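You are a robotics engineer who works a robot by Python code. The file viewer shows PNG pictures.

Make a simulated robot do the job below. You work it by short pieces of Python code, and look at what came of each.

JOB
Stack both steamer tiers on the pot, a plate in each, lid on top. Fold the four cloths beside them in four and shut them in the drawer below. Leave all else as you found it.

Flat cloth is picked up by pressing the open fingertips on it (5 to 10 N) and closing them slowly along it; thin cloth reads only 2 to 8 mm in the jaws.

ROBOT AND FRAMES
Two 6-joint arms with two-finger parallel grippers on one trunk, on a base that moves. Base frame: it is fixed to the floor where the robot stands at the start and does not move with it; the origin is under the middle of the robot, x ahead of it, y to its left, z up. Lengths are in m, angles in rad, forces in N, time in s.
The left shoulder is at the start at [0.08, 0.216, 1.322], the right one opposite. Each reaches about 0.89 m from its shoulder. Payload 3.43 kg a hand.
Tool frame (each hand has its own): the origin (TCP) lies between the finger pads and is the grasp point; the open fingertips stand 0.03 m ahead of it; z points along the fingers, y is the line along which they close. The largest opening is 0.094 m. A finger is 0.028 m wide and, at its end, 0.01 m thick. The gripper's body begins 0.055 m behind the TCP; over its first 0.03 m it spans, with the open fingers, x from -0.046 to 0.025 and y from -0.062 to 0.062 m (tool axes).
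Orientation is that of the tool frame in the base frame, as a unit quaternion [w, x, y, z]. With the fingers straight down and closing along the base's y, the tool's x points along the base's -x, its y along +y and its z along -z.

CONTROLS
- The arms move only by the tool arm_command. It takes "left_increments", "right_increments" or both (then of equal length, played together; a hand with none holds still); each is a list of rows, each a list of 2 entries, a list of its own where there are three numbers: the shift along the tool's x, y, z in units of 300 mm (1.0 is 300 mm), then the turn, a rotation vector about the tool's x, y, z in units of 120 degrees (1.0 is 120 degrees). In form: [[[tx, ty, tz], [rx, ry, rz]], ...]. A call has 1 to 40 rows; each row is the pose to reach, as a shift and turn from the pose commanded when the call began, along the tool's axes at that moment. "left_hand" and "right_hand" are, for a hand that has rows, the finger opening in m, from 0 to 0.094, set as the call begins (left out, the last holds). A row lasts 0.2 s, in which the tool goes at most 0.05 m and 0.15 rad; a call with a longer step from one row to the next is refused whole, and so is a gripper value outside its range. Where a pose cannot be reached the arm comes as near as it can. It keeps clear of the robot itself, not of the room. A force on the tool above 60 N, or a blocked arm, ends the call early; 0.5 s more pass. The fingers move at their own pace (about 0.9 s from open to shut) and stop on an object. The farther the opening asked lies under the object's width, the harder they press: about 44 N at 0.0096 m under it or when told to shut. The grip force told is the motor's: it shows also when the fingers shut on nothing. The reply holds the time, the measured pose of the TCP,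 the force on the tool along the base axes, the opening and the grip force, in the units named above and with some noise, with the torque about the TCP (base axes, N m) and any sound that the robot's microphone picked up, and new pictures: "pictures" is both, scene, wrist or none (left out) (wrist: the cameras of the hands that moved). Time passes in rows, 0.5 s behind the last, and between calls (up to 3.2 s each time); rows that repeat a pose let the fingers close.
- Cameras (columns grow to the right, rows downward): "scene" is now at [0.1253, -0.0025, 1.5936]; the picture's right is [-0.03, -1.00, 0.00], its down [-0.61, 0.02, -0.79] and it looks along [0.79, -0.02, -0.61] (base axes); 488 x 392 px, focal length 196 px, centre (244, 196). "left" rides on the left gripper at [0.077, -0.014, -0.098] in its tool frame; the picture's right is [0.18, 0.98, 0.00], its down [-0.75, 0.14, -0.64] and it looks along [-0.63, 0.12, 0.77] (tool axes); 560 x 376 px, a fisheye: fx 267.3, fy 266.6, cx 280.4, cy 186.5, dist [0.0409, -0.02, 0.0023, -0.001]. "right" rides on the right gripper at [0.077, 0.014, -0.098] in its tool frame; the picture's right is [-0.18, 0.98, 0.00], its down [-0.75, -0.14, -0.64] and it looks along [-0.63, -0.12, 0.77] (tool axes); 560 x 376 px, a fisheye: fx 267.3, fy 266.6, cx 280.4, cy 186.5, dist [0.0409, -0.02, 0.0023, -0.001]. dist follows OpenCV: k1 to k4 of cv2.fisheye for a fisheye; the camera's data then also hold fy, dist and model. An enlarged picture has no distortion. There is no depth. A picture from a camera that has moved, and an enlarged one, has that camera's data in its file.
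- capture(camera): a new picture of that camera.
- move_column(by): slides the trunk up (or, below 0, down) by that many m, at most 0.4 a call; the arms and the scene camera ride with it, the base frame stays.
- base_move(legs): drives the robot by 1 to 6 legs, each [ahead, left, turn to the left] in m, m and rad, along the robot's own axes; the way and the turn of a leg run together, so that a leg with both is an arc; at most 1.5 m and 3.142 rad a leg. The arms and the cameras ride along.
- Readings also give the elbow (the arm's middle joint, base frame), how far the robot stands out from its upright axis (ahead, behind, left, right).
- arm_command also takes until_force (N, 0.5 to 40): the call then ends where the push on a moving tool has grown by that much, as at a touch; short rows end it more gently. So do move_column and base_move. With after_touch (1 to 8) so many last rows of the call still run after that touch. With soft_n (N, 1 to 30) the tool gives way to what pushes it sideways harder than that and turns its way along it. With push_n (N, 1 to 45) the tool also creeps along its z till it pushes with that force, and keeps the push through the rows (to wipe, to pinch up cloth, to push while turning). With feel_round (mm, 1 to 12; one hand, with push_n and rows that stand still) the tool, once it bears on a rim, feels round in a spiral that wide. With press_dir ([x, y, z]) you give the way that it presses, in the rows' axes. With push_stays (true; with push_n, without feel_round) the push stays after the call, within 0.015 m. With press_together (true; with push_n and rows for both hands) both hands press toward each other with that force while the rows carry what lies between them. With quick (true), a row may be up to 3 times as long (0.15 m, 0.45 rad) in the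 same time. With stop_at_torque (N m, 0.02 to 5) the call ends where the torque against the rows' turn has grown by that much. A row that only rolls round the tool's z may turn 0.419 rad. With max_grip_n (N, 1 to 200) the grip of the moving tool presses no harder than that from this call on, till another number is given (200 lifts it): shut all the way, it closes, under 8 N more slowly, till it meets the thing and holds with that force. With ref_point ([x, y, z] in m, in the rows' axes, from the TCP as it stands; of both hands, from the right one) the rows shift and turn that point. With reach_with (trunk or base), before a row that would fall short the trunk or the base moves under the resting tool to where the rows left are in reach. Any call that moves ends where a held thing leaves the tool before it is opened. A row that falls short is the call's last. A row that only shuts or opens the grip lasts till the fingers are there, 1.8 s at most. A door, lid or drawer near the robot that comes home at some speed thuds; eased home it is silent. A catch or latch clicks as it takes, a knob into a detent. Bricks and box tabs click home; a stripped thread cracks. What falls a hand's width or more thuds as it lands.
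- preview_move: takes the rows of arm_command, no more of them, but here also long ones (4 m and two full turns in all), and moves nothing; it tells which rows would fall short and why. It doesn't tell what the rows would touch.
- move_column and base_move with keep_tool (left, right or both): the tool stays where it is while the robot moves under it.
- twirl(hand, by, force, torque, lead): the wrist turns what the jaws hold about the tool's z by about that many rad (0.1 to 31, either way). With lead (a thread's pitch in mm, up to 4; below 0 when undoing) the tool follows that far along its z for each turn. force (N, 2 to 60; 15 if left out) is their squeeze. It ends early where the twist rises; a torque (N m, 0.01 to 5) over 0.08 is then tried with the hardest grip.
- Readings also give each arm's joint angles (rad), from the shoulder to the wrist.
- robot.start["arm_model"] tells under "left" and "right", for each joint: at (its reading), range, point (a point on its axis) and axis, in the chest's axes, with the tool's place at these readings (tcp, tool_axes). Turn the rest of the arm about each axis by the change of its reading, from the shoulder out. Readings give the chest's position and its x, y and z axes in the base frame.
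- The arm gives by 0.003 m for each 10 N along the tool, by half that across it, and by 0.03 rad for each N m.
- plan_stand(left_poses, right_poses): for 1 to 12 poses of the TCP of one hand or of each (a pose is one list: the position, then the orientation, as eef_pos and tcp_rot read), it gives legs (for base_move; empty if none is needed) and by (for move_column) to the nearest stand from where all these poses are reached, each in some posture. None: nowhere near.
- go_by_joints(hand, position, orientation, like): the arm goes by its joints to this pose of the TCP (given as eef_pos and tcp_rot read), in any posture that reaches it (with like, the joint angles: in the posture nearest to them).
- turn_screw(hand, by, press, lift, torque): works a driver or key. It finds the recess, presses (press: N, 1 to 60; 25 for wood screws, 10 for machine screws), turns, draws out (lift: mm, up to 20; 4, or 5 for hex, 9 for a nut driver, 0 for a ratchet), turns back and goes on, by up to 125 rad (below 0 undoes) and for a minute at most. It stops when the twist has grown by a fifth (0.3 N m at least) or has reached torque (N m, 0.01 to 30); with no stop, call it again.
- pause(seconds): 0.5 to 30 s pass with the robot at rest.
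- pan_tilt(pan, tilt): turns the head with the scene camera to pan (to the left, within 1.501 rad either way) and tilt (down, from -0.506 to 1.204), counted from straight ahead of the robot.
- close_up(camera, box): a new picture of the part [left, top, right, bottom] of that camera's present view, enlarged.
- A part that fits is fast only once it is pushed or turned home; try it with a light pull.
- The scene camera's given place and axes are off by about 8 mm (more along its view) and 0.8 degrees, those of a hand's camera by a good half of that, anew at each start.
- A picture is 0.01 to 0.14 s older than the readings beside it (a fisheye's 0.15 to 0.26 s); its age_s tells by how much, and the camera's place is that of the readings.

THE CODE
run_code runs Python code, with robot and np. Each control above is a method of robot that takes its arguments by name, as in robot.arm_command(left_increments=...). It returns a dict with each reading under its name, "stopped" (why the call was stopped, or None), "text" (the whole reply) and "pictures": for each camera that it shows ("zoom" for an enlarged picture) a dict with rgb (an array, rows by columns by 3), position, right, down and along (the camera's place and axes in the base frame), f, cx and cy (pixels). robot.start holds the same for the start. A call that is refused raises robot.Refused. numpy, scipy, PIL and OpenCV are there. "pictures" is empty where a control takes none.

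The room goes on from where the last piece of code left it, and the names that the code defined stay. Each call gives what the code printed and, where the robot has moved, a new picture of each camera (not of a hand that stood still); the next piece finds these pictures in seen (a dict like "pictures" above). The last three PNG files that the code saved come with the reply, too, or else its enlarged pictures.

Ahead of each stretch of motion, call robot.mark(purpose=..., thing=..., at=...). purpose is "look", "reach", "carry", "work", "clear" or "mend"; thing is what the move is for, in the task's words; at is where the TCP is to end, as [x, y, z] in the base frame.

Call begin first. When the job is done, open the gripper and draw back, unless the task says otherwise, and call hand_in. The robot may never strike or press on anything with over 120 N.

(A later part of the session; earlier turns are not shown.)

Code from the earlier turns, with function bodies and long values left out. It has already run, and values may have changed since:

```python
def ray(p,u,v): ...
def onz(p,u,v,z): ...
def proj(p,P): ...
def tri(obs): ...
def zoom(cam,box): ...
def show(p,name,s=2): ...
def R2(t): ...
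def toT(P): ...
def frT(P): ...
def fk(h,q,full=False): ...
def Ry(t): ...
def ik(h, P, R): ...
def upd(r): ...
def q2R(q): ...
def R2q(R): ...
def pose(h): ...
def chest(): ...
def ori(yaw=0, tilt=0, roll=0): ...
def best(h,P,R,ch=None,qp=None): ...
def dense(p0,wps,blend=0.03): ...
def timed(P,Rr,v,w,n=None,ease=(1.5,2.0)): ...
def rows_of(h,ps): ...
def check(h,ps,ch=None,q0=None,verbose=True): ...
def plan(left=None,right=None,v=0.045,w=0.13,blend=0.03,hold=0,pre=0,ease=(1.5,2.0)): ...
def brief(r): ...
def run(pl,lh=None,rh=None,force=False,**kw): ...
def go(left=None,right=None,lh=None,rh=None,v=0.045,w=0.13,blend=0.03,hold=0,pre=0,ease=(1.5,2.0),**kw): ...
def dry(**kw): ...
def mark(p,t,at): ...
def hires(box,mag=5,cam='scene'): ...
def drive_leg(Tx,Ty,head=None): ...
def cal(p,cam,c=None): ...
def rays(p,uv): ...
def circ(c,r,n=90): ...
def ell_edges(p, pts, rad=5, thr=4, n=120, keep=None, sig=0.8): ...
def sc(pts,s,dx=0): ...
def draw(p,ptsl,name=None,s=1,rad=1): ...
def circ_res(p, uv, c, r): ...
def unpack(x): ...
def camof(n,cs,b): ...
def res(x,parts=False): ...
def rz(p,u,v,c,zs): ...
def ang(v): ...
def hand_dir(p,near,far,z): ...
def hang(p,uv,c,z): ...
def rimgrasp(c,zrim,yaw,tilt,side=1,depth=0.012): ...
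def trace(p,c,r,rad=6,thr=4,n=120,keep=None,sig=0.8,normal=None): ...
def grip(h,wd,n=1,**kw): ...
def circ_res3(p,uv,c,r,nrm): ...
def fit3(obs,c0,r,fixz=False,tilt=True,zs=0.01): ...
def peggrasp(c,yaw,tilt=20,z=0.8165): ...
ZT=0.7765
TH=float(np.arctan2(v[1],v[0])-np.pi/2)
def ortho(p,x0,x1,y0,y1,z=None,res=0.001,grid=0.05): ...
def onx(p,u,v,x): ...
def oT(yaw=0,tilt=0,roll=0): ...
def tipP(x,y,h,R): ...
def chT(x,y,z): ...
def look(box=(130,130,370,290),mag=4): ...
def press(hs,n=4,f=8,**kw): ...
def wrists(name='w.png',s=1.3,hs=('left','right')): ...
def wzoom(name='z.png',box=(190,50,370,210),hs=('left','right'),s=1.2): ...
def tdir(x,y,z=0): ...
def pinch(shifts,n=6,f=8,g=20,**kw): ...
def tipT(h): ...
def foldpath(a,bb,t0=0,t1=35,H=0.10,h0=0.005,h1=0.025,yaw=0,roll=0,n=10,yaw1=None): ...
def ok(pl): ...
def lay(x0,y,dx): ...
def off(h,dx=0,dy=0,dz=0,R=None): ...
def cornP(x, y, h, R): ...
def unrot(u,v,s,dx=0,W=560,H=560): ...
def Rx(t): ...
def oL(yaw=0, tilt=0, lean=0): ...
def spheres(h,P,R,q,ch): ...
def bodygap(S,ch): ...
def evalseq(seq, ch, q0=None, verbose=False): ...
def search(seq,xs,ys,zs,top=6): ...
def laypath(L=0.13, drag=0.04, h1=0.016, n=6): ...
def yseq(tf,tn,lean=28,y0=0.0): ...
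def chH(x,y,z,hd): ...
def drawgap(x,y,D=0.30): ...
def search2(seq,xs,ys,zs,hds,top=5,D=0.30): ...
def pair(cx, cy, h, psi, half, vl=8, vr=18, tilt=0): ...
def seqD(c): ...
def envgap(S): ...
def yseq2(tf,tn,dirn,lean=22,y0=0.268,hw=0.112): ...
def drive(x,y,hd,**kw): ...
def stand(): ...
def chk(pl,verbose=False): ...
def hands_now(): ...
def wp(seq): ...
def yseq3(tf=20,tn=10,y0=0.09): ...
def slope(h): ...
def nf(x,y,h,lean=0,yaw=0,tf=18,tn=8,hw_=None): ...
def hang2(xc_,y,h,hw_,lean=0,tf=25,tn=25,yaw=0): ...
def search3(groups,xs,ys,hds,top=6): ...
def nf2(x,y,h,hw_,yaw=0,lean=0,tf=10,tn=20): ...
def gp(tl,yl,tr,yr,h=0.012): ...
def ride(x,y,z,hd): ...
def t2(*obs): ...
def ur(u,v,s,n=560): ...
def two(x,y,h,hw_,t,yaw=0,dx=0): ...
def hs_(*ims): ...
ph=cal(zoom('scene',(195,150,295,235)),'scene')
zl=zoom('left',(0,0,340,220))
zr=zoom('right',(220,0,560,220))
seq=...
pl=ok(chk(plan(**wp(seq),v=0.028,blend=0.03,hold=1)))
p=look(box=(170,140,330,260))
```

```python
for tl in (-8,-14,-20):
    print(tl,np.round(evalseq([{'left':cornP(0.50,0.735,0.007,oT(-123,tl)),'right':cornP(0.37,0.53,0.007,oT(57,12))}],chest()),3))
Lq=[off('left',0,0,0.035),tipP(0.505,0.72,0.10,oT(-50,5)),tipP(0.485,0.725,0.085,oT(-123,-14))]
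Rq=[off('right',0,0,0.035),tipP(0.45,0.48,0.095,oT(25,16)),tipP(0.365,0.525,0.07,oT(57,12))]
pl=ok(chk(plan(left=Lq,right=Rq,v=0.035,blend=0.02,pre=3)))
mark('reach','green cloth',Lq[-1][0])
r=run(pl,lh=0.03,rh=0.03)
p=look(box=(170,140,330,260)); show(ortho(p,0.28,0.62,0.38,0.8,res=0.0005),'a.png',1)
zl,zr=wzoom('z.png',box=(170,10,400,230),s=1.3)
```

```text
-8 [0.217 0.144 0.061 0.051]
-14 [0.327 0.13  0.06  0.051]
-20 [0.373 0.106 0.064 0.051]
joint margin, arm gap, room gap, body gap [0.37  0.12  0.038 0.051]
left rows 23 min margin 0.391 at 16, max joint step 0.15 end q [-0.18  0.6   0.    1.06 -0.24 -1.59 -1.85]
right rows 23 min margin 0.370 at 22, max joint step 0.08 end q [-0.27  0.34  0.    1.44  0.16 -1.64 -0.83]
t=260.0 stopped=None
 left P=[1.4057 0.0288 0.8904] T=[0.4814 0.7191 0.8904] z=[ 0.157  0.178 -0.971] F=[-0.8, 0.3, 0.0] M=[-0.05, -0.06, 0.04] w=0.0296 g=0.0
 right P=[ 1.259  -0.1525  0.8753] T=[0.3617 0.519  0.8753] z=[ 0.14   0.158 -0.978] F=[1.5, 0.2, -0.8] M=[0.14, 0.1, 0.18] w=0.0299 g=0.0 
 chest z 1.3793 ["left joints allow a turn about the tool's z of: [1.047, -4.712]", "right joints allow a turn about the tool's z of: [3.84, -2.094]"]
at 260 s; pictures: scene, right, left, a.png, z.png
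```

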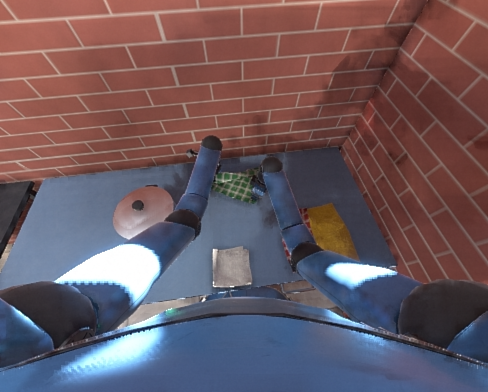

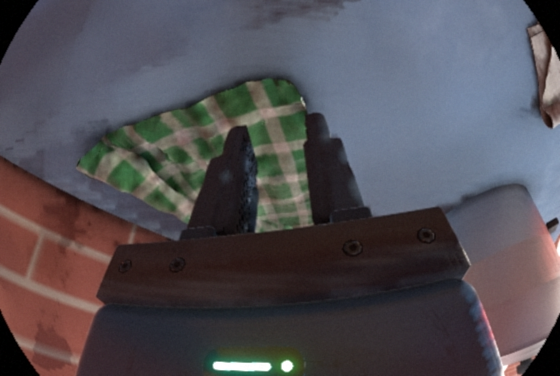

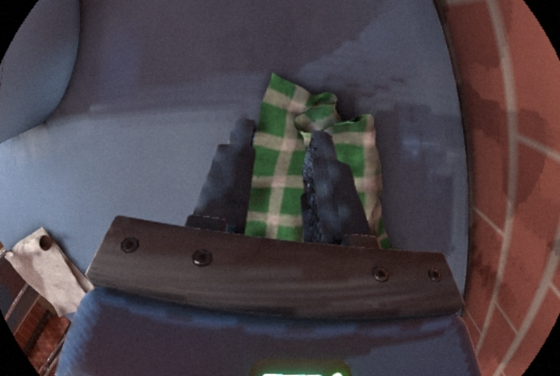

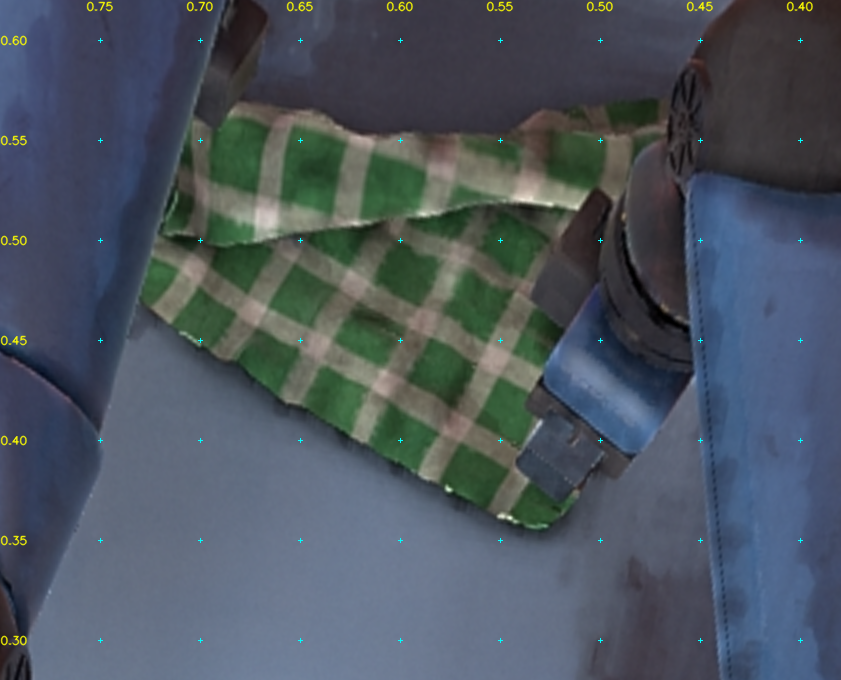

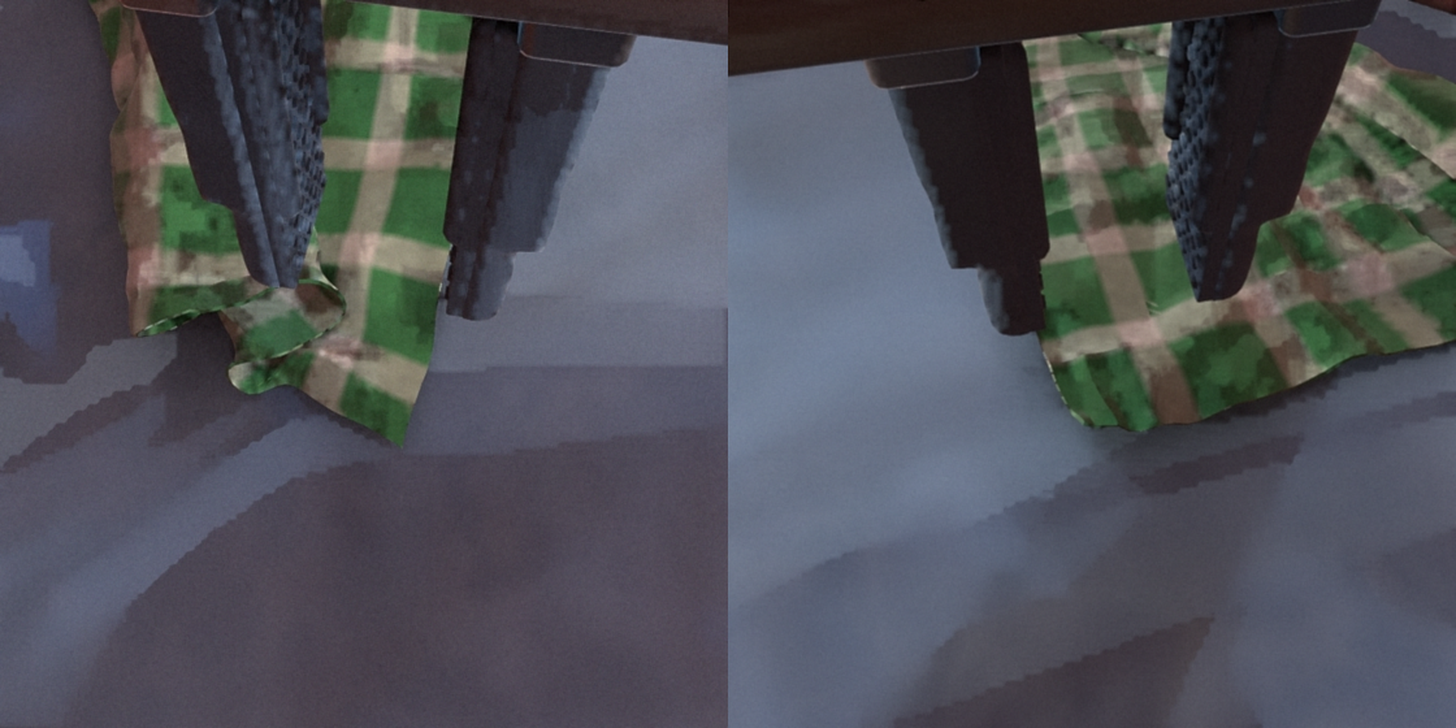

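```python
show(hs_(ortho(zl,0.43,0.55,0.67,0.79,z=ZT+0.003,res=0.00018,grid=0.01),ortho(zr,0.32,0.44,0.47,0.59,z=ZT+0.003,res=0.00018,grid=0.01)),'b.png',1.05)
z3=cal(zoom('right',(245,55,325,135)),'right'); show(np.rot90(z3['rgb'],2),'z.png',1.4)
```

```text
at 260 s; pictures: b.png, z.png
```

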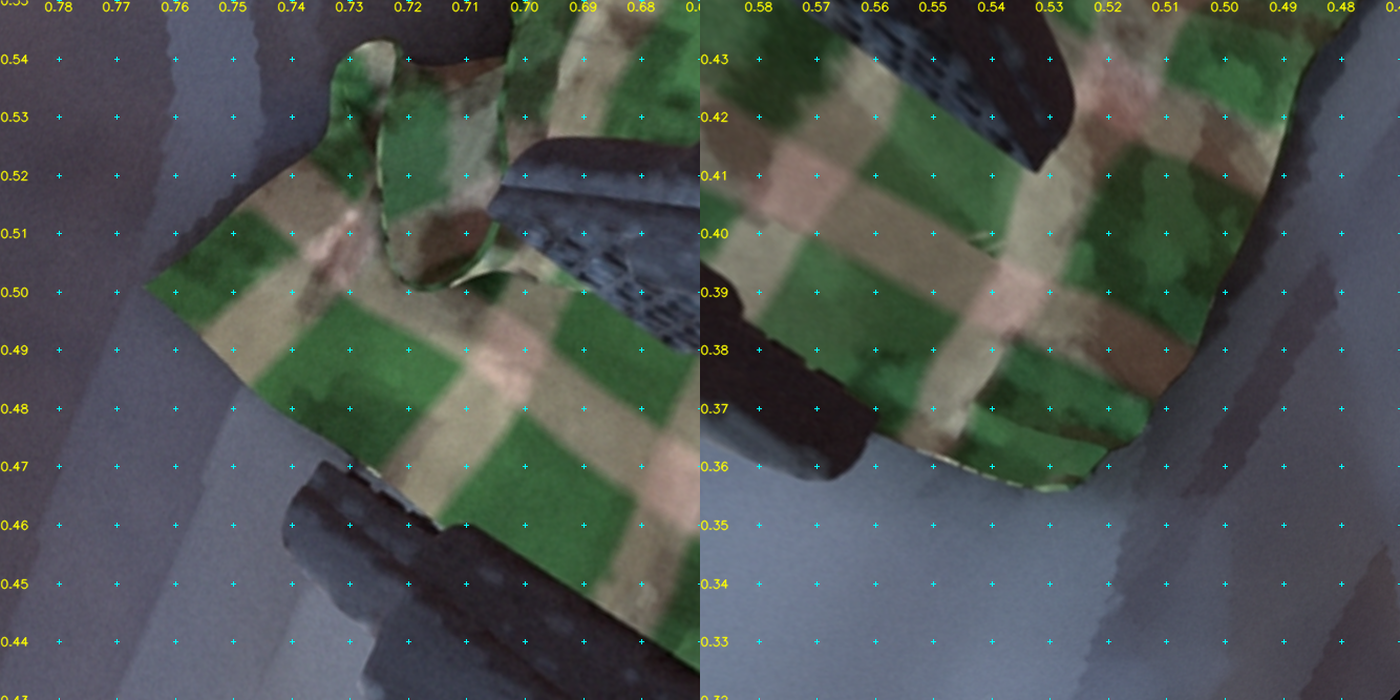

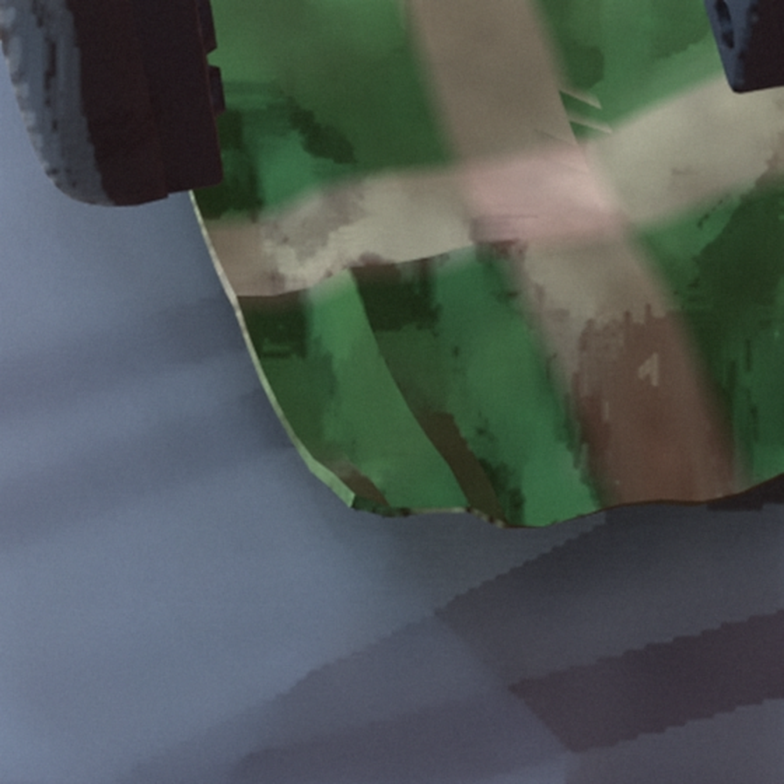

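```python
RL=oT(-127,-12); RR=oT(59,10)
Lq=[cornP(0.489,0.743,0.03,RL),cornP(0.489,0.743,0.0085,RL)]
Rq=[cornP(0.363,0.524,0.03,RR),cornP(0.363,0.524,0.0085,RR)]
pl=ok(chk(plan(left=Lq,right=Rq,v=0.022,blend=0.01,ease=(1.5,2.5))))
mark('reach','green cloth',Lq[-1][0])
r=run(pl,lh=0.027,rh=0.027)
r=press(['left','right'],4,8)
print(slope('left'),slope('right'))
zl,zr=wzoom('z.png',box=(200,40,370,210),s=1.3)
```

```text
joint margin, arm gap, room gap, body gap [0.386 0.123 0.04  0.05 ]
left rows 6 min margin 0.437 at 0, max joint step 0.09 end q [-0.1   0.66  0.    0.72 -0.2  -1.3  -1.93]
right rows 6 min margin 0.386 at 0, max joint step 0.07 end q [-0.3   0.38  0.    1.2   0.13 -1.46 -0.87]
t=261.7 stopped=None
 left P=[1.4215 0.0569 0.8173] T=[0.4931 0.7491 0.8173] z=[ 0.147  0.149 -0.978] F=[-0.5, 0.7, 1.7] M=[-0.27, -0.08, 0.02] w=0.0267 g=0.0
 right P=[ 1.2667 -0.1416  0.817 ] T=[0.3678 0.5308 0.817 ] z=[ 0.111  0.139 -0.984] F=[2.9, -0.5, -0.4] M=[0.18, 0.47, 0.18] w=0.0269 g=0.0 
 chest z 1.3793 ["left joints allow a turn about the tool's z of: [1.047, -4.887]", "right joints allow a turn about the tool's z of: [3.84, -2.094]"]
t=262.7 stopped=None
 left P=[1.4219 0.0576 0.814 ] T=[0.4934 0.7499 0.814 ] z=[ 0.15   0.148 -0.978] F=[-0.1, -0.3, 5.7] M=[-0.31, -0.04, -0.08] w=0.0267 g=0.0
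 right P=[ 1.2674 -0.1405  0.8133] T=[0.3683 0.532  0.8133] z=[ 0.115  0.134 -0.984] F=[2.8, -0.5, 7.8] M=[-0.09, 0.39, 0.1] w=0.0269 g=0.0 
 chest z 1.3796 ["left joints allow a turn about the tool's z of: [1.047, -4.887]", "right joints allow a turn about the tool's z of: [3.84, -2.094]"]
0.0012371270227176934 -0.0047695278167461524
at 263 s; pictures: scene, right, left, z.png
```

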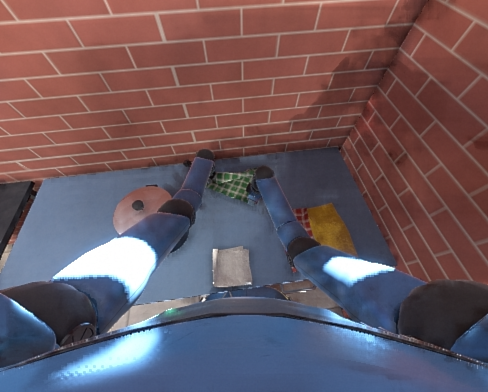

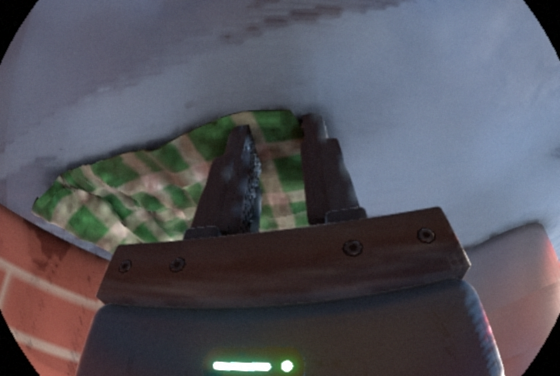

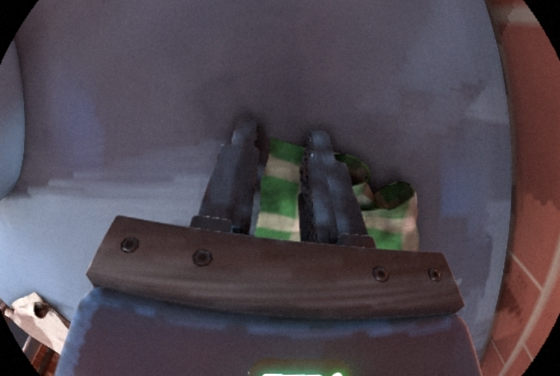

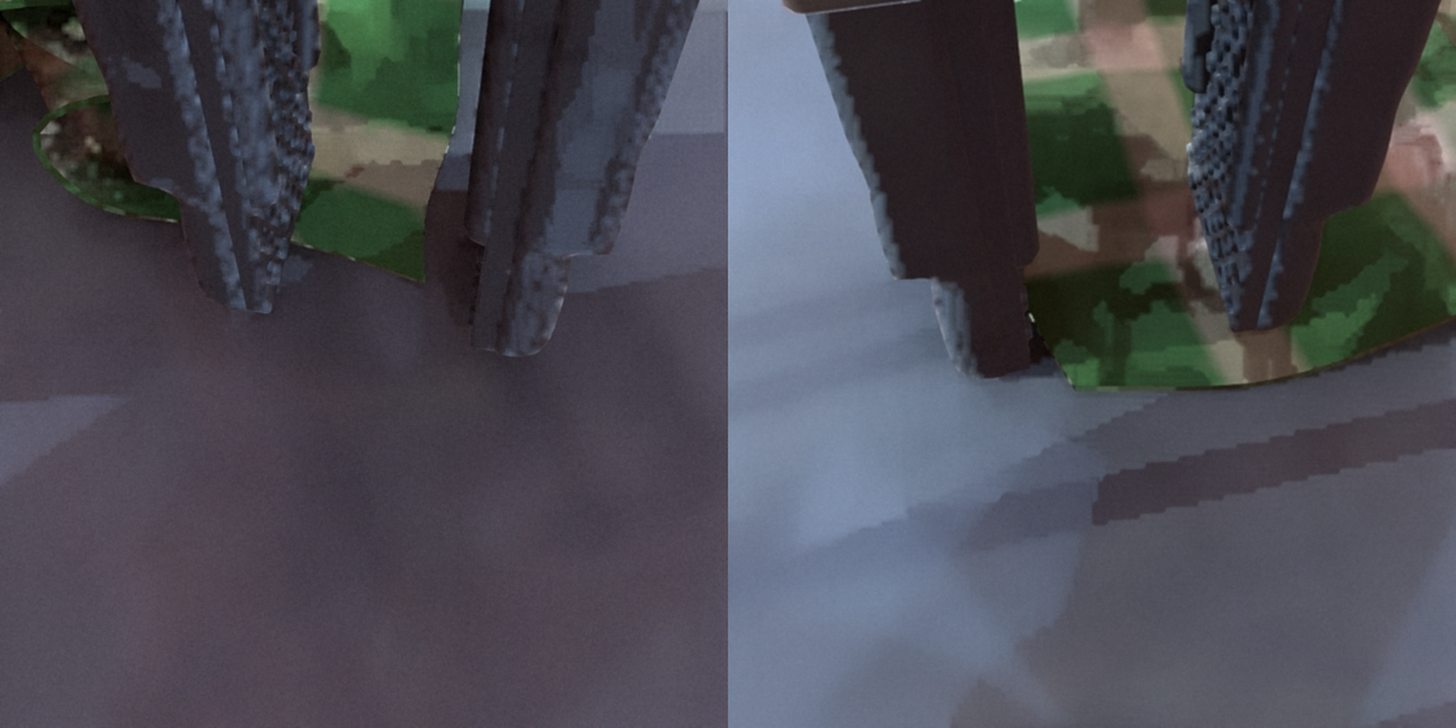

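```python
mark('work','green cloth',Lq[-1][0])
r=pinch({'left':(0,0),'right':(0,0)},f=9)
zl,zr=wzoom('z.png',box=(200,40,370,210),s=1.3)
print(tipT('left'),tipT('right'),np.linalg.norm(tipT('left')-tipT('right')))
for a in [(0.18,0.5,0.3,0.125,0,0,10,20),(0.18,0.5,0.3,0.125,30,0,10,20)]:
    d=nf2(*a)
    for h in d: print(h,toT(d[h][0]+0.03*d[h][1][:,2]),np.round(R2(-TH)@d[h][1],2).T.tolist())
```

```text
t=268.9 stopped=None
 left P=[1.4232 0.0573 0.8139] T=[0.4948 0.7498 0.8139] z=[ 0.145  0.144 -0.979] F=[-1.3, -0.5, 8.6] M=[-0.17, -0.16, -0.05] w=0.0000 g=1.5
 right P=[ 1.2684 -0.1403  0.8134] T=[0.3693 0.5324 0.8134] z=[ 0.113  0.129 -0.985] F=[4.3, -1.3, 9.2] M=[-0.25, 0.37, 0.17] w=0.0026 g=18.9 
 chest z 1.3794 ["left joints allow a turn about the tool's z of: [1.047, -4.887]", "right joints allow a turn about the tool's z of: [3.84, -2.094]"]
[0.4985 0.7547 0.7845] [0.3721 0.5367 0.7838] 0.25196385012013284
left [0.305  0.5    1.0765] [[0.98, 0.02, 0.17], [0.02, -1.0, 0.0], [0.17, -0.0, -0.98]]
right [0.055  0.5    1.0765] [[-0.94, 0.0, -0.34], [0.0, 1.0, 0.0], [0.34, 0.0, -0.94]]
left [0.2883 0.5625 1.0765] [[0.84, 0.51, 0.17], [0.52, -0.86, 0.0], [0.15, 0.09, -0.98]]
right [0.0717 0.4375 1.0765] [[-0.81, -0.47, -0.34], [-0.5, 0.87, 0.0], [0.3, 0.17, -0.94]]
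at 269 s; pictures: scene, right, left, z.png
```

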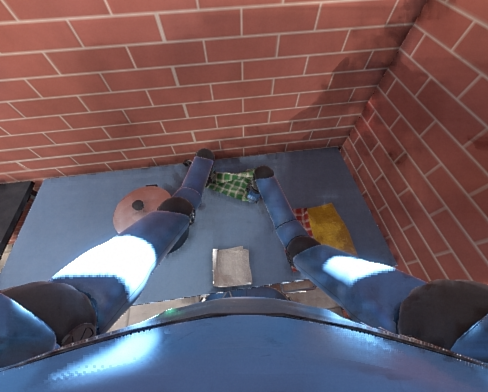

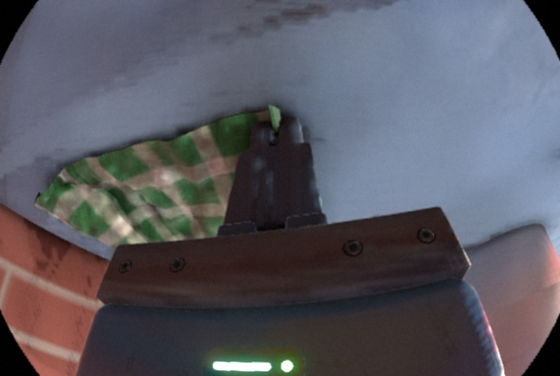

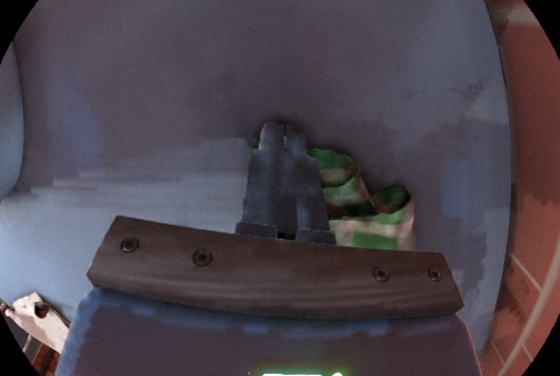

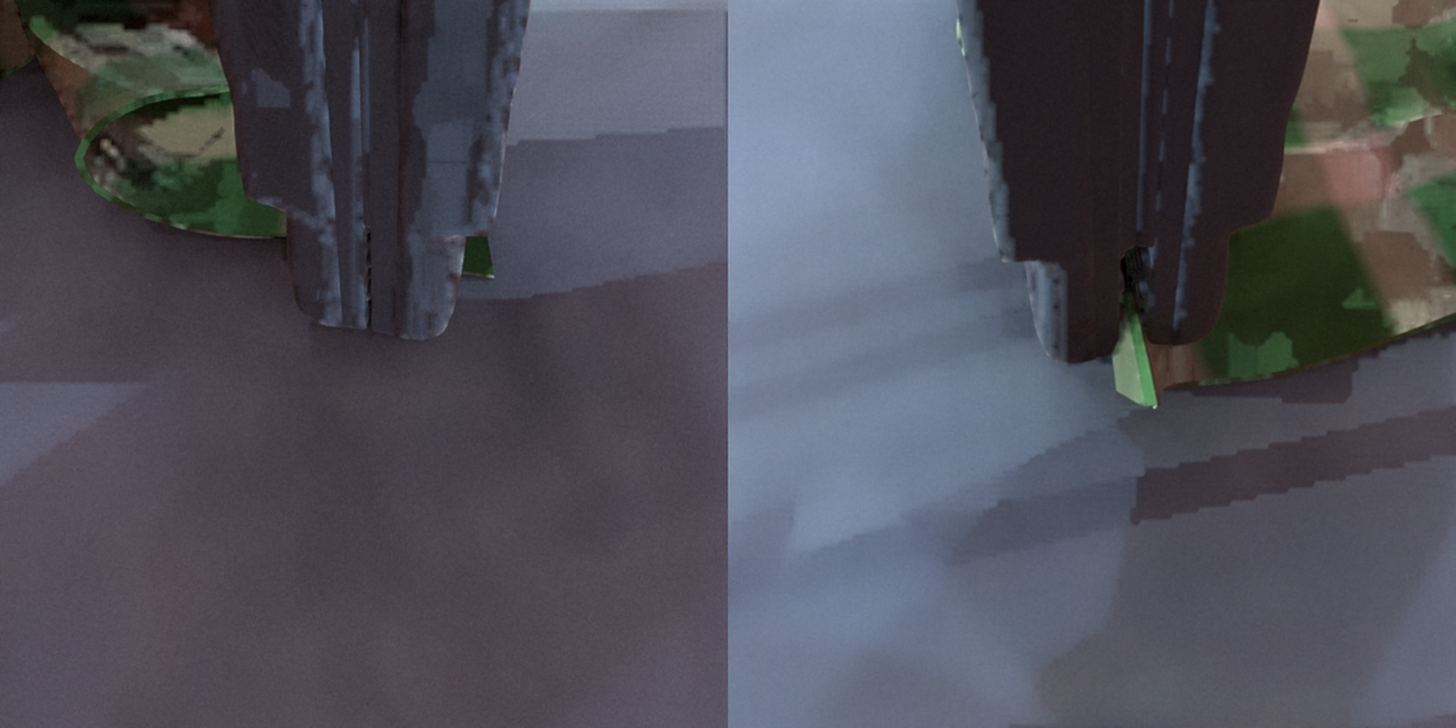

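```python
RL=oT(-127,-7)
print(np.round(evalseq([{'left':cornP(0.488,0.745,0.005,RL)}],chest()),3))
pl=ok(chk(plan(left=[cornP(0.489,0.744,0.028,RL)],v=0.02,pre=0)))
mark('mend','green cloth',cornP(0.488,0.745,0.005,RL)[0])
r=run(pl,lh=0.023)
zl=cal(zoom('left',(220,50,370,200)),'left'); show(hs_(np.rot90(zl['rgb'],2),ortho(zl,0.45,0.55,0.69,0.79,z=ZT+0.003,res=0.00018,grid=0.01)),'z.png',1.3)
```

```text
[0.384 9.    0.039 0.097]
joint margin, arm gap, room gap, body gap [0.467 0.142 0.039 0.051]
left rows 3 min margin 0.467 at 0, max joint step 0.06 end q [-0.07  0.68  0.    0.75 -0.11 -1.38 -2.  ]
t=270.5 stopped=None
 left P=[1.4245 0.06   0.8308] T=[0.4957 0.7526 0.8308] z=[ 0.09   0.091 -0.992] F=[0.1, 1.8, 0.0] M=[-0.38, -0.05, 0.09] w=0.0230 g=0.1
 right P=[ 1.2686 -0.1404  0.8133] T=[0.3695 0.5323 0.8133] z=[ 0.11   0.13  -0.985] F=[2.5, -1.3, 10.8] M=[-0.24, 0.43, 0.15] w=0.0026 g=19.7 
 chest z 1.3794 ["left joints allow a turn about the tool's z of: [0.873, -4.887]"]
at 271 s; pictures: scene, left, z.png
```

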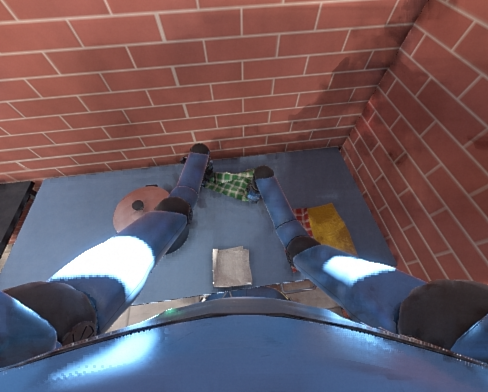

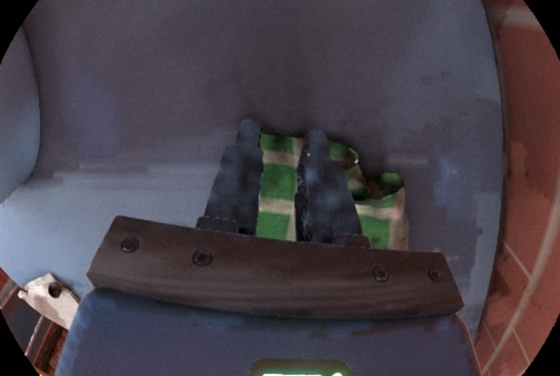

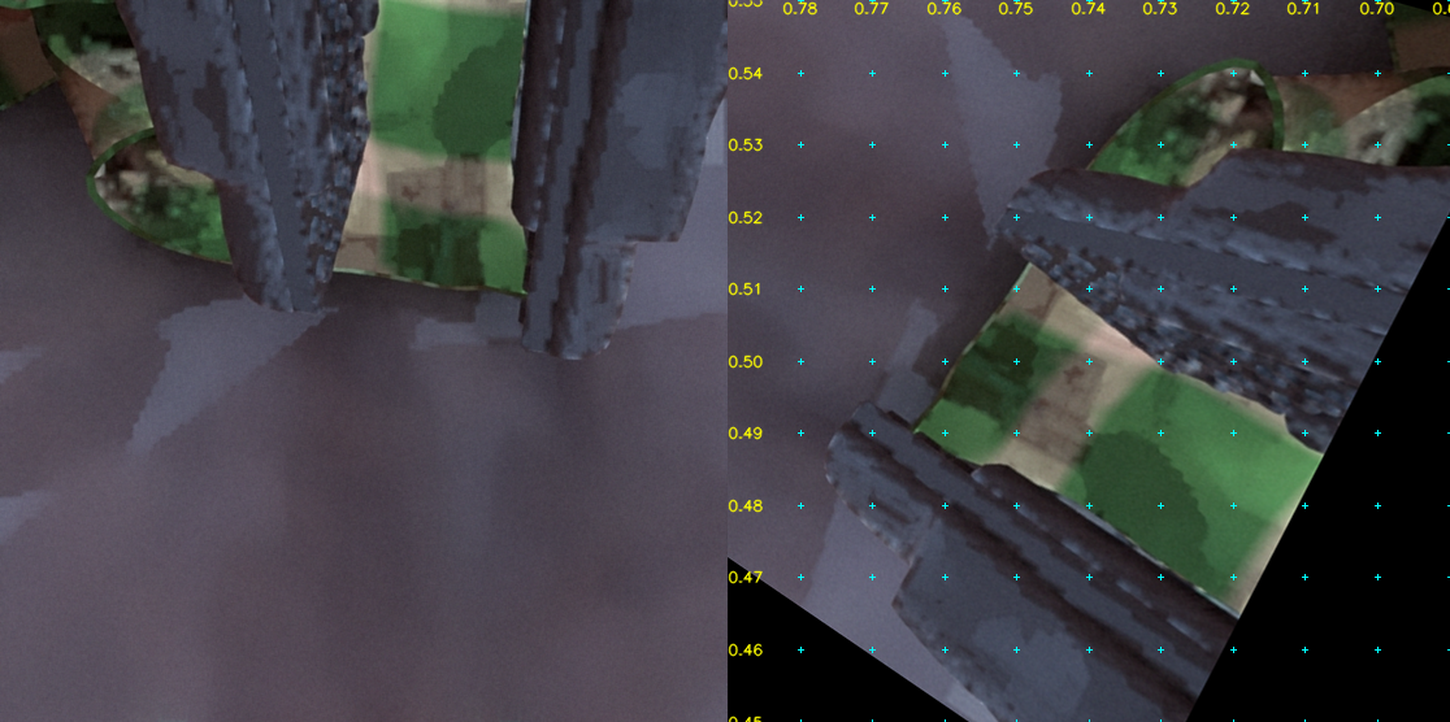

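```python
RL=oT(-121,-6)
pl=ok(chk(plan(left=[cornP(0.4895,0.7355,0.018,RL),cornP(0.4895,0.7355,0.009,RL)],v=0.015,blend=0.005)))
r=run(pl)
r=press(['left'],4,8)
print(slope('left'))
z1=zoom('left',(200,40,370,210))
r=pinch({'left':(0,0)},f=9)
z2=zoom('left',(200,40,370,210)); show(hs_(np.rot90(z1['rgb'],2),np.rot90(z2['rgb'],2)),'z.png',1.2)
```

```text
joint margin, arm gap, room gap, body gap [0.352 0.145 0.041 0.051]
left rows 4 min margin 0.352 at 3, max joint step 0.08 end q [-0.08  0.75  0.    0.57 -0.1  -1.28 -1.87]
t=271.7 stopped=None
 left P=[1.4217 0.053  0.8166] T=[0.4939 0.7453 0.8166] z=[ 0.067  0.078 -0.995] F=[0.9, 1.2, 0.0] M=[-0.23, 0.06, -0.17] w=0.0230 g=0.1
 right P=[ 1.2686 -0.1404  0.8133] T=[0.3695 0.5323 0.8133] z=[ 0.11   0.13  -0.985] F=[2.8, -1.4, 10.6] M=[-0.24, 0.45, 0.15] w=0.0026 g=19.3 
 chest z 1.3794 ["left joints allow a turn about the tool's z of: [1.047, -4.887]"]
t=272.9 stopped=None
 left P=[1.4235 0.0528 0.8129] T=[0.4957 0.7454 0.8129] z=[ 0.07   0.077 -0.995] F=[1.0, 2.0, 7.3] M=[-0.47, -0.05, -0.19] w=0.0230 g=0.0
 right P=[ 1.2683 -0.1402  0.8133] T=[0.3692 0.5325 0.8133] z=[ 0.112  0.131 -0.985] F=[2.6, -0.6, 11.1] M=[-0.22, 0.45, 0.16] w=0.0026 g=18.9 
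 chest z 1.3794 ["left joints allow a turn about the tool's z of: [1.047, -4.887]"]
0.005010545357041367
t=275.7 stopped=None
 left P=[1.4236 0.0527 0.813 ] T=[0.4958 0.7453 0.813 ] z=[ 0.068  0.076 -0.995] F=[-3.0, 1.1, 9.3] M=[-0.62, -0.07, -0.15] w=0.0021 g=20.6
 right P=[ 1.2683 -0.1402  0.8133] T=[0.3692 0.5325 0.8133] z=[ 0.112  0.131 -0.985] F=[3.6, 0.0, 10.8] M=[-0.21, 0.45, 0.15] w=0.0026 g=19.3 
 chest z 1.3794 ["left joints allow a turn about the tool's z of: [1.047, -4.887]"]
at 276 s; pictures: scene, left, z.png
```

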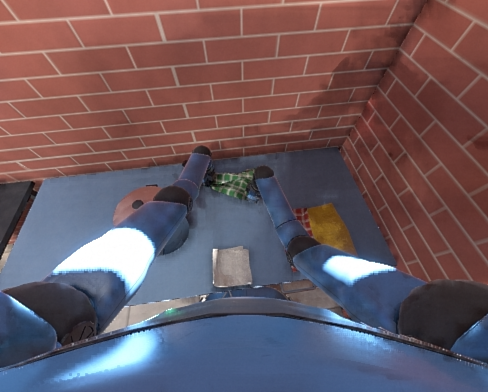

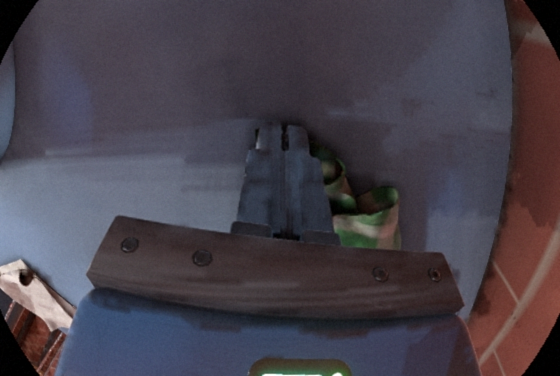

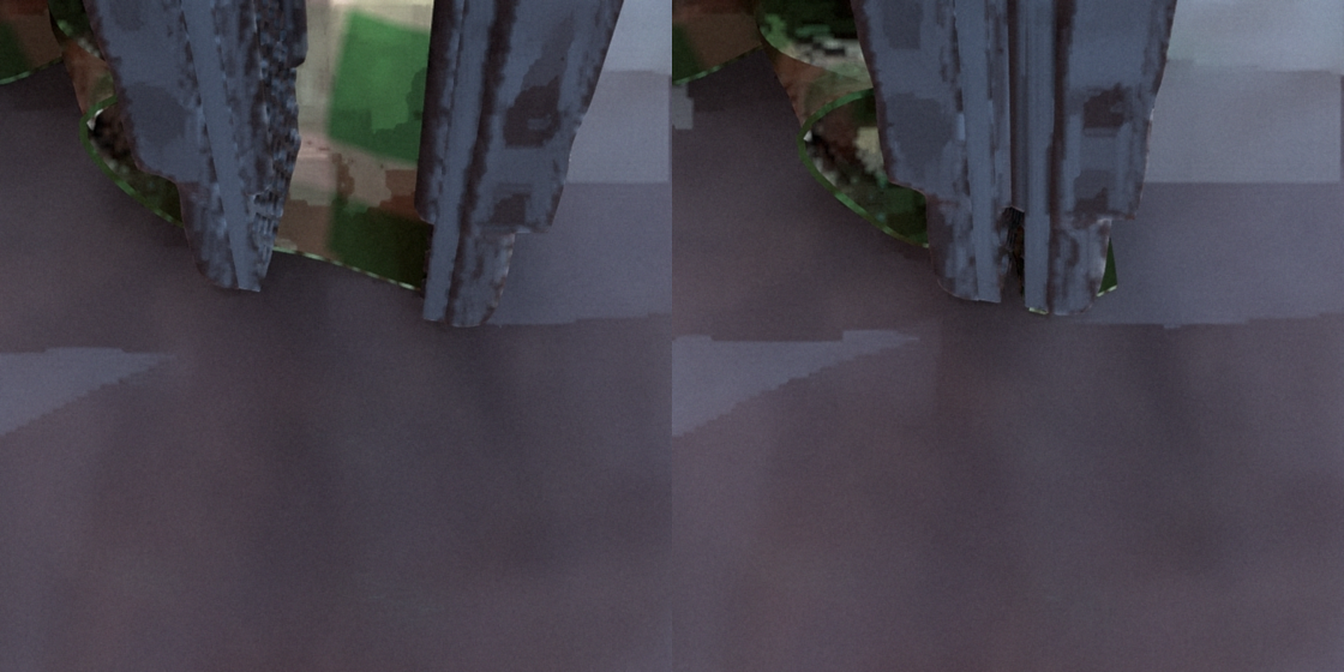

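```python
G=0.1245
gA=[nf2(0.178,0.435,0.32,G,0,-4,30,36),nf2(0.178,0.445,0.285,G,0,-4,26,32),nf2(0.178,0.48,0.252,G,0,-4,24,28),nf2(0.178,0.55,0.188,G,0,-4,20,20),nf2(0.178,0.618,0.118,G,0,-5,16,15)]
gB=[nf2(0.177,0.59,0.108,G,0,-8,17,14),nf2(0.176,0.54,0.072,G,0,-12,18,13)]
gC=[nf2(0.175,0.503,0.048,G,0,-22,19,12),nf2(0.174,0.479,0.030,G,0,-31,19,10),nf2(0.173,0.463,0.020,G,0,-37,19,8)]
for st in [(-0.189,0.815,-56),(-0.189,0.79,-56),(-0.189,0.79,-50),(-0.189,0.815,-60)]:
    print(st,[np.round(evalseq([d],chH(st[0],st[1],1.504,st[2])),2).tolist() for d in gA+gB]); print('   ',[np.round(evalseq([d],chH(st[0],st[1],1.335,st[2])),2).tolist() for d in gB[1:]+gC])
```

```text
(-0.189, 0.815, -56) [[0.11, 0.1, 0.18, 0.05], [0.16, 0.11, 0.17, 0.05], [0.2, 0.11, 0.15, 0.05], [0.32, 0.1, 0.11, 0.03], [0.48, 0.1, 0.11, 0.01], [0.47, 0.1, 0.11, 0.02], [0.56, 0.11, 0.13, 0.04]]
    [[0.06, 0.08, 0.08, 0.03], [0.07, 0.09, 0.1, 0.04], [0.1, 0.09, 0.07, 0.05], [0.07, 0.09, 0.05, 0.05]]
(-0.189, 0.79, -56) [[0.09, 0.1, 0.18, 0.05], [0.14, 0.1, 0.17, 0.05], [0.18, 0.1, 0.15, 0.04], [0.32, 0.09, 0.12, 0.03], [0.49, 0.09, 0.12, 0.01], [0.48, 0.1, 0.12, 0.02], [0.55, 0.11, 0.13, 0.03]]
    [[0.05, 0.08, 0.09, 0.03], [0.05, 0.08, 0.1, 0.04], [0.07, 0.09, 0.07, 0.04], [0.08, 0.09, 0.05, 0.05]]
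(-0.189, 0.79, -50) [[0.12, 0.1, 0.19, 0.05], [0.16, 0.11, 0.17, 0.05], [0.2, 0.1, 0.15, 0.05], [0.32, 0.1, 0.12, 0.03], [0.49, 0.09, 0.12, 0.01], [0.48, 0.1, 0.12, 0.02], [0.57, 0.11, 0.13, 0.04]]
    [[0.07, 0.08, 0.09, 0.04], [0.08, 0.09, 0.1, 0.05], [0.1, 0.09, 0.07, 0.05], [0.06, 0.09, 0.05, 0.05]]
(-0.189, 0.815, -60) [[0.1, 0.1, 0.18, 0.04], [0.14, 0.11, 0.17, 0.04], [0.19, 0.1, 0.14, 0.05], [0.31, 0.1, 0.12, 0.03], [0.48, 0.09, 0.12, 0.01], [0.47, 0.1, 0.11, 0.02], [0.55, 0.11, 0.13, 0.03]]
    [[0.05, 0.08, 0.09, 0.03], [0.06, 0.09, 0.1, 0.04], [0.08, 0.09, 0.07, 0.04], [0.09, 0.09, 0.05, 0.05]]
at 276 s; pictures: none, as the robot has not moved
```

```python
def xfer(d,cf,ct):
    return {h:(ct[0]+ct[1]@cf[1].T@(P-cf[0]),ct[1]@cf[1].T@R) for h,(P,R) in d.items()}
SL=(-0.189,0.81,-52)
c_l=chH(SL[0],SL[1],1.504,SL[2])
pre_=xfer(gA[0],c_l,chest())
for h in pre_: print(h,toT(pre_[h][0]+0.03*pre_[h][1][:,2]))
seq=[{'left':off('left',0,0,0.04),'right':off('right',0,0,0.04)},nf2(0.42,0.635,0.12,0.122,53,0,16,16),pre_]
pl=ok(chk(plan(**wp(seq),v=0.028,blend=0.03)))
mark('work','green cloth',gA[0]['right'][0])
r=run(pl,lh=0,rh=0,max_grip_n=200)
r=upd(robot.move_column(by=1.504-1.3794)); brief(r)
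ph=cal(zoom('scene',(185,140,305,240)),'scene'); show(ph,'a.png',2); wl,wr=wrists()
```

```text
left [0.4306 0.7185 0.9731]
right [0.2528 0.544  0.9727]
joint margin, arm gap, room gap, body gap [0.131 0.102 0.046 0.048]
left rows 11 min margin 0.131 at 10, max joint step 0.15 end q [-0.34  0.43  0.    1.61 -0.54 -1.88 -2.11]
right rows 11 min margin 0.259 at 6, max joint step 0.13 end q [-0.2  -0.07  0.    2.23  0.44 -1.69 -0.52]
t=278.4 stopped=None
 left P=[1.3435 0.0236 0.9947] T=[0.4206 0.7052 0.9947] z=[ 0.358  0.349 -0.866] F=[-6.2, -3.8, 0.2] M=[-0.18, 0.09, -0.08] w=0.0020 g=43.9
 right P=[ 1.1419 -0.1238  0.9924] T=[0.2417 0.5309 0.9924] z=[ 0.438  0.399 -0.806] F=[6.8, 2.6, -0.5] M=[-0.03, 0.14, 0.27] w=0.0026 g=19.3 
 chest z 1.3793 ["left joints allow a turn about the tool's z of: [0.873, -5.061]", "right joints allow a turn about the tool's z of: [3.491, -2.443]"]
t=280.5 stopped=None
 left P=[1.3428 0.0238 1.1193] T=[0.4199 0.7053 1.1193] z=[ 0.358  0.349 -0.866] F=[-6.8, -3.8, -0.9] M=[-0.23, -0.23, 0.04] w=0.0020 g=43.8
 right P=[ 1.1411 -0.1237  1.1167] T=[0.2409 0.5309 1.1167] z=[ 0.438  0.399 -0.806] F=[7.3, 3.5, -3.1] M=[-0.01, 0.0, 0.33] w=0.0026 g=19.2 
 chest z 1.5042
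at 283 s; pictures: scene, right, left, a.png, w.png
```

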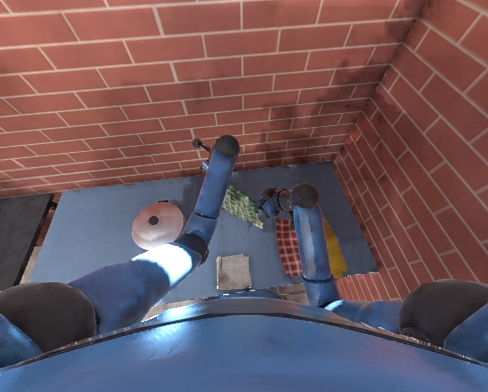

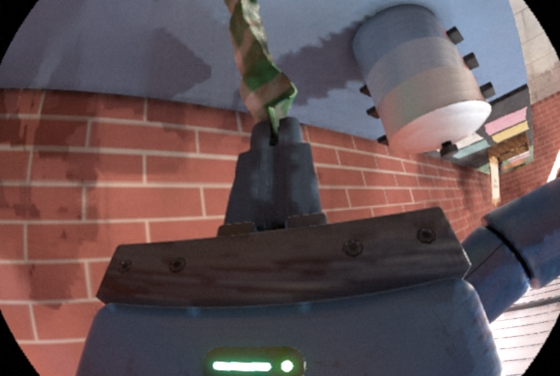

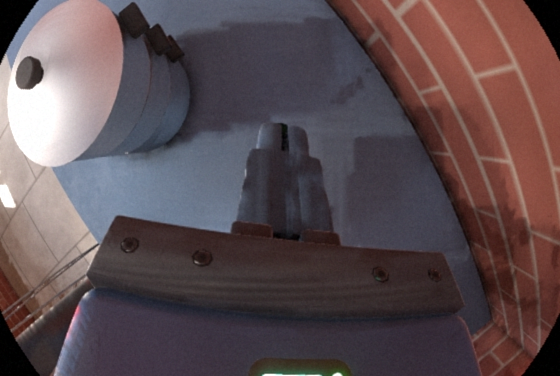

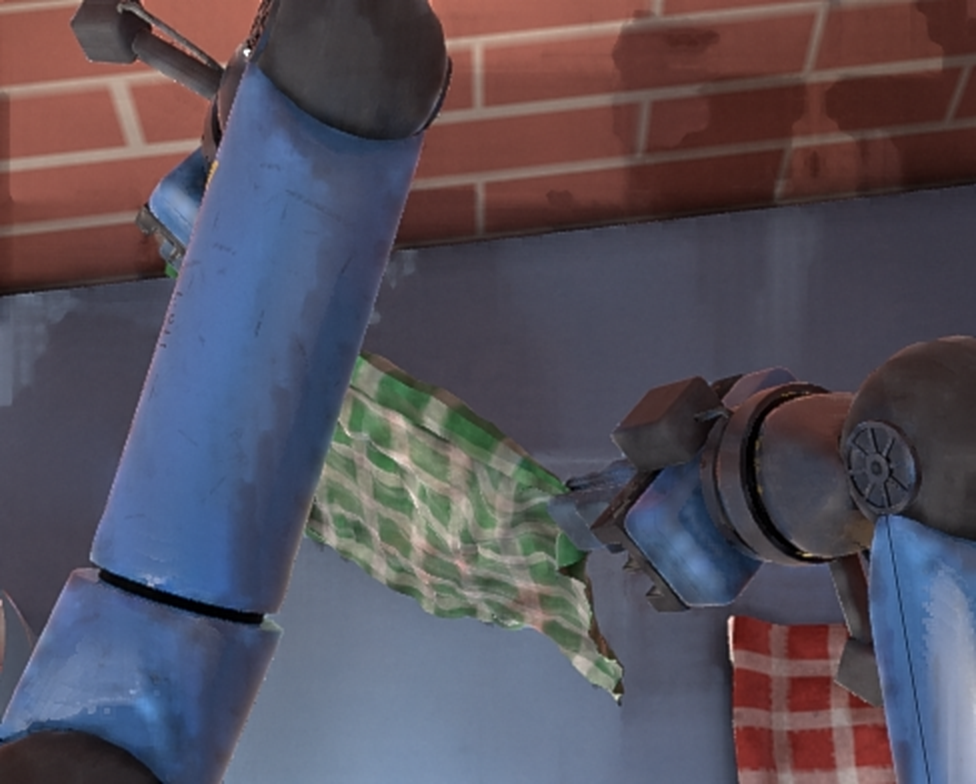

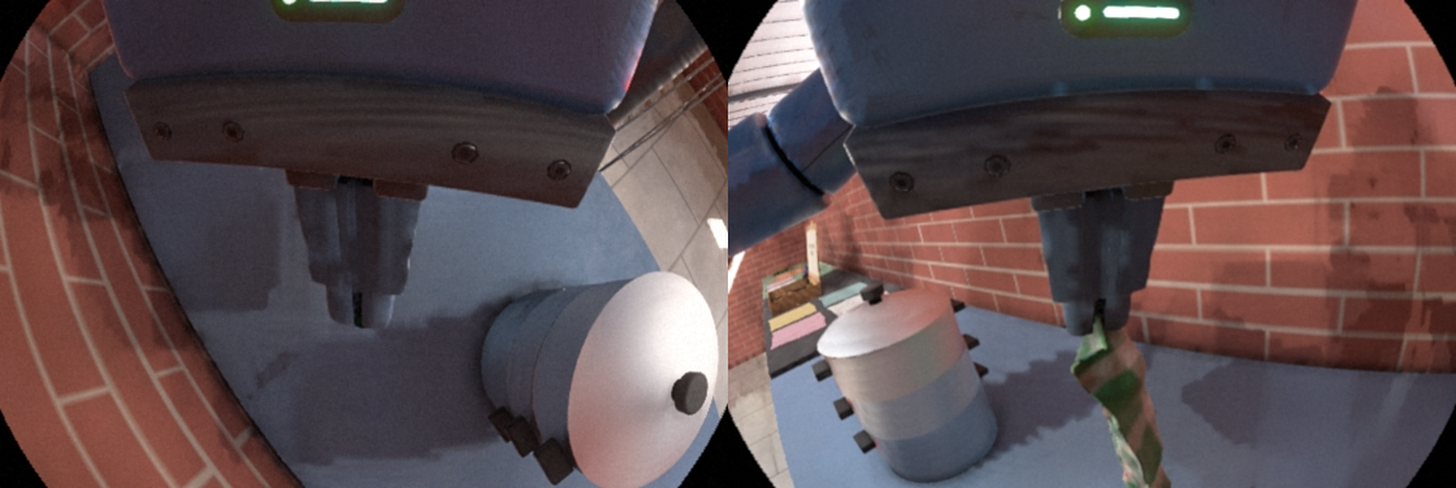

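```python
sx,sy,sh=stand()
for a in np.linspace(0,1,5):
    d,c=ride(sx+a*(SL[0]-sx),sy+a*(SL[1]-sy),1.504,sh+a*(SL[2]-sh)); print(np.round(evalseq([d],c),3))
mark('carry','green cloth',gA[0]['right'][0])
r=drive(*SL)
print(tipT('left'),tipT('right'))
ph=cal(zoom('scene',(160,170,300,290)),'scene'); show(ph,'a.png',2); wl,wr=wrists()
```

```text
[0.126 0.102 0.158 0.05 ]
[0.126 0.102 0.156 0.05 ]
[0.126 0.102 0.161 0.05 ]
[0.126 0.102 0.171 0.05 ]
[0.126 0.102 0.186 0.05 ]
t=285.4 stopped=None
 left P=[ 1.1776 -0.2218  1.1189] T=[0.2909 0.4389 1.1189] z=[ 0.501  0.003 -0.865] F=[-4.3, 1.6, 0.1] M=[-0.34, 0.17, -0.06] w=0.0020 g=43.7
 right P=[ 0.9295 -0.1877  1.1166] T=[0.0404 0.4378 1.1166] z=[ 0.592 -0.017 -0.806] F=[7.0, -2.5, -3.0] M=[0.01, 0.1, 0.32] w=0.0025 g=19.2 
 chest z 1.5042 
stand [ -0.1875   0.8117 -51.617 ]
[0.3057 0.4411 1.0929] [0.0581 0.4398 1.0924]
at 287 s; pictures: scene, right, left, a.png, w.png
```

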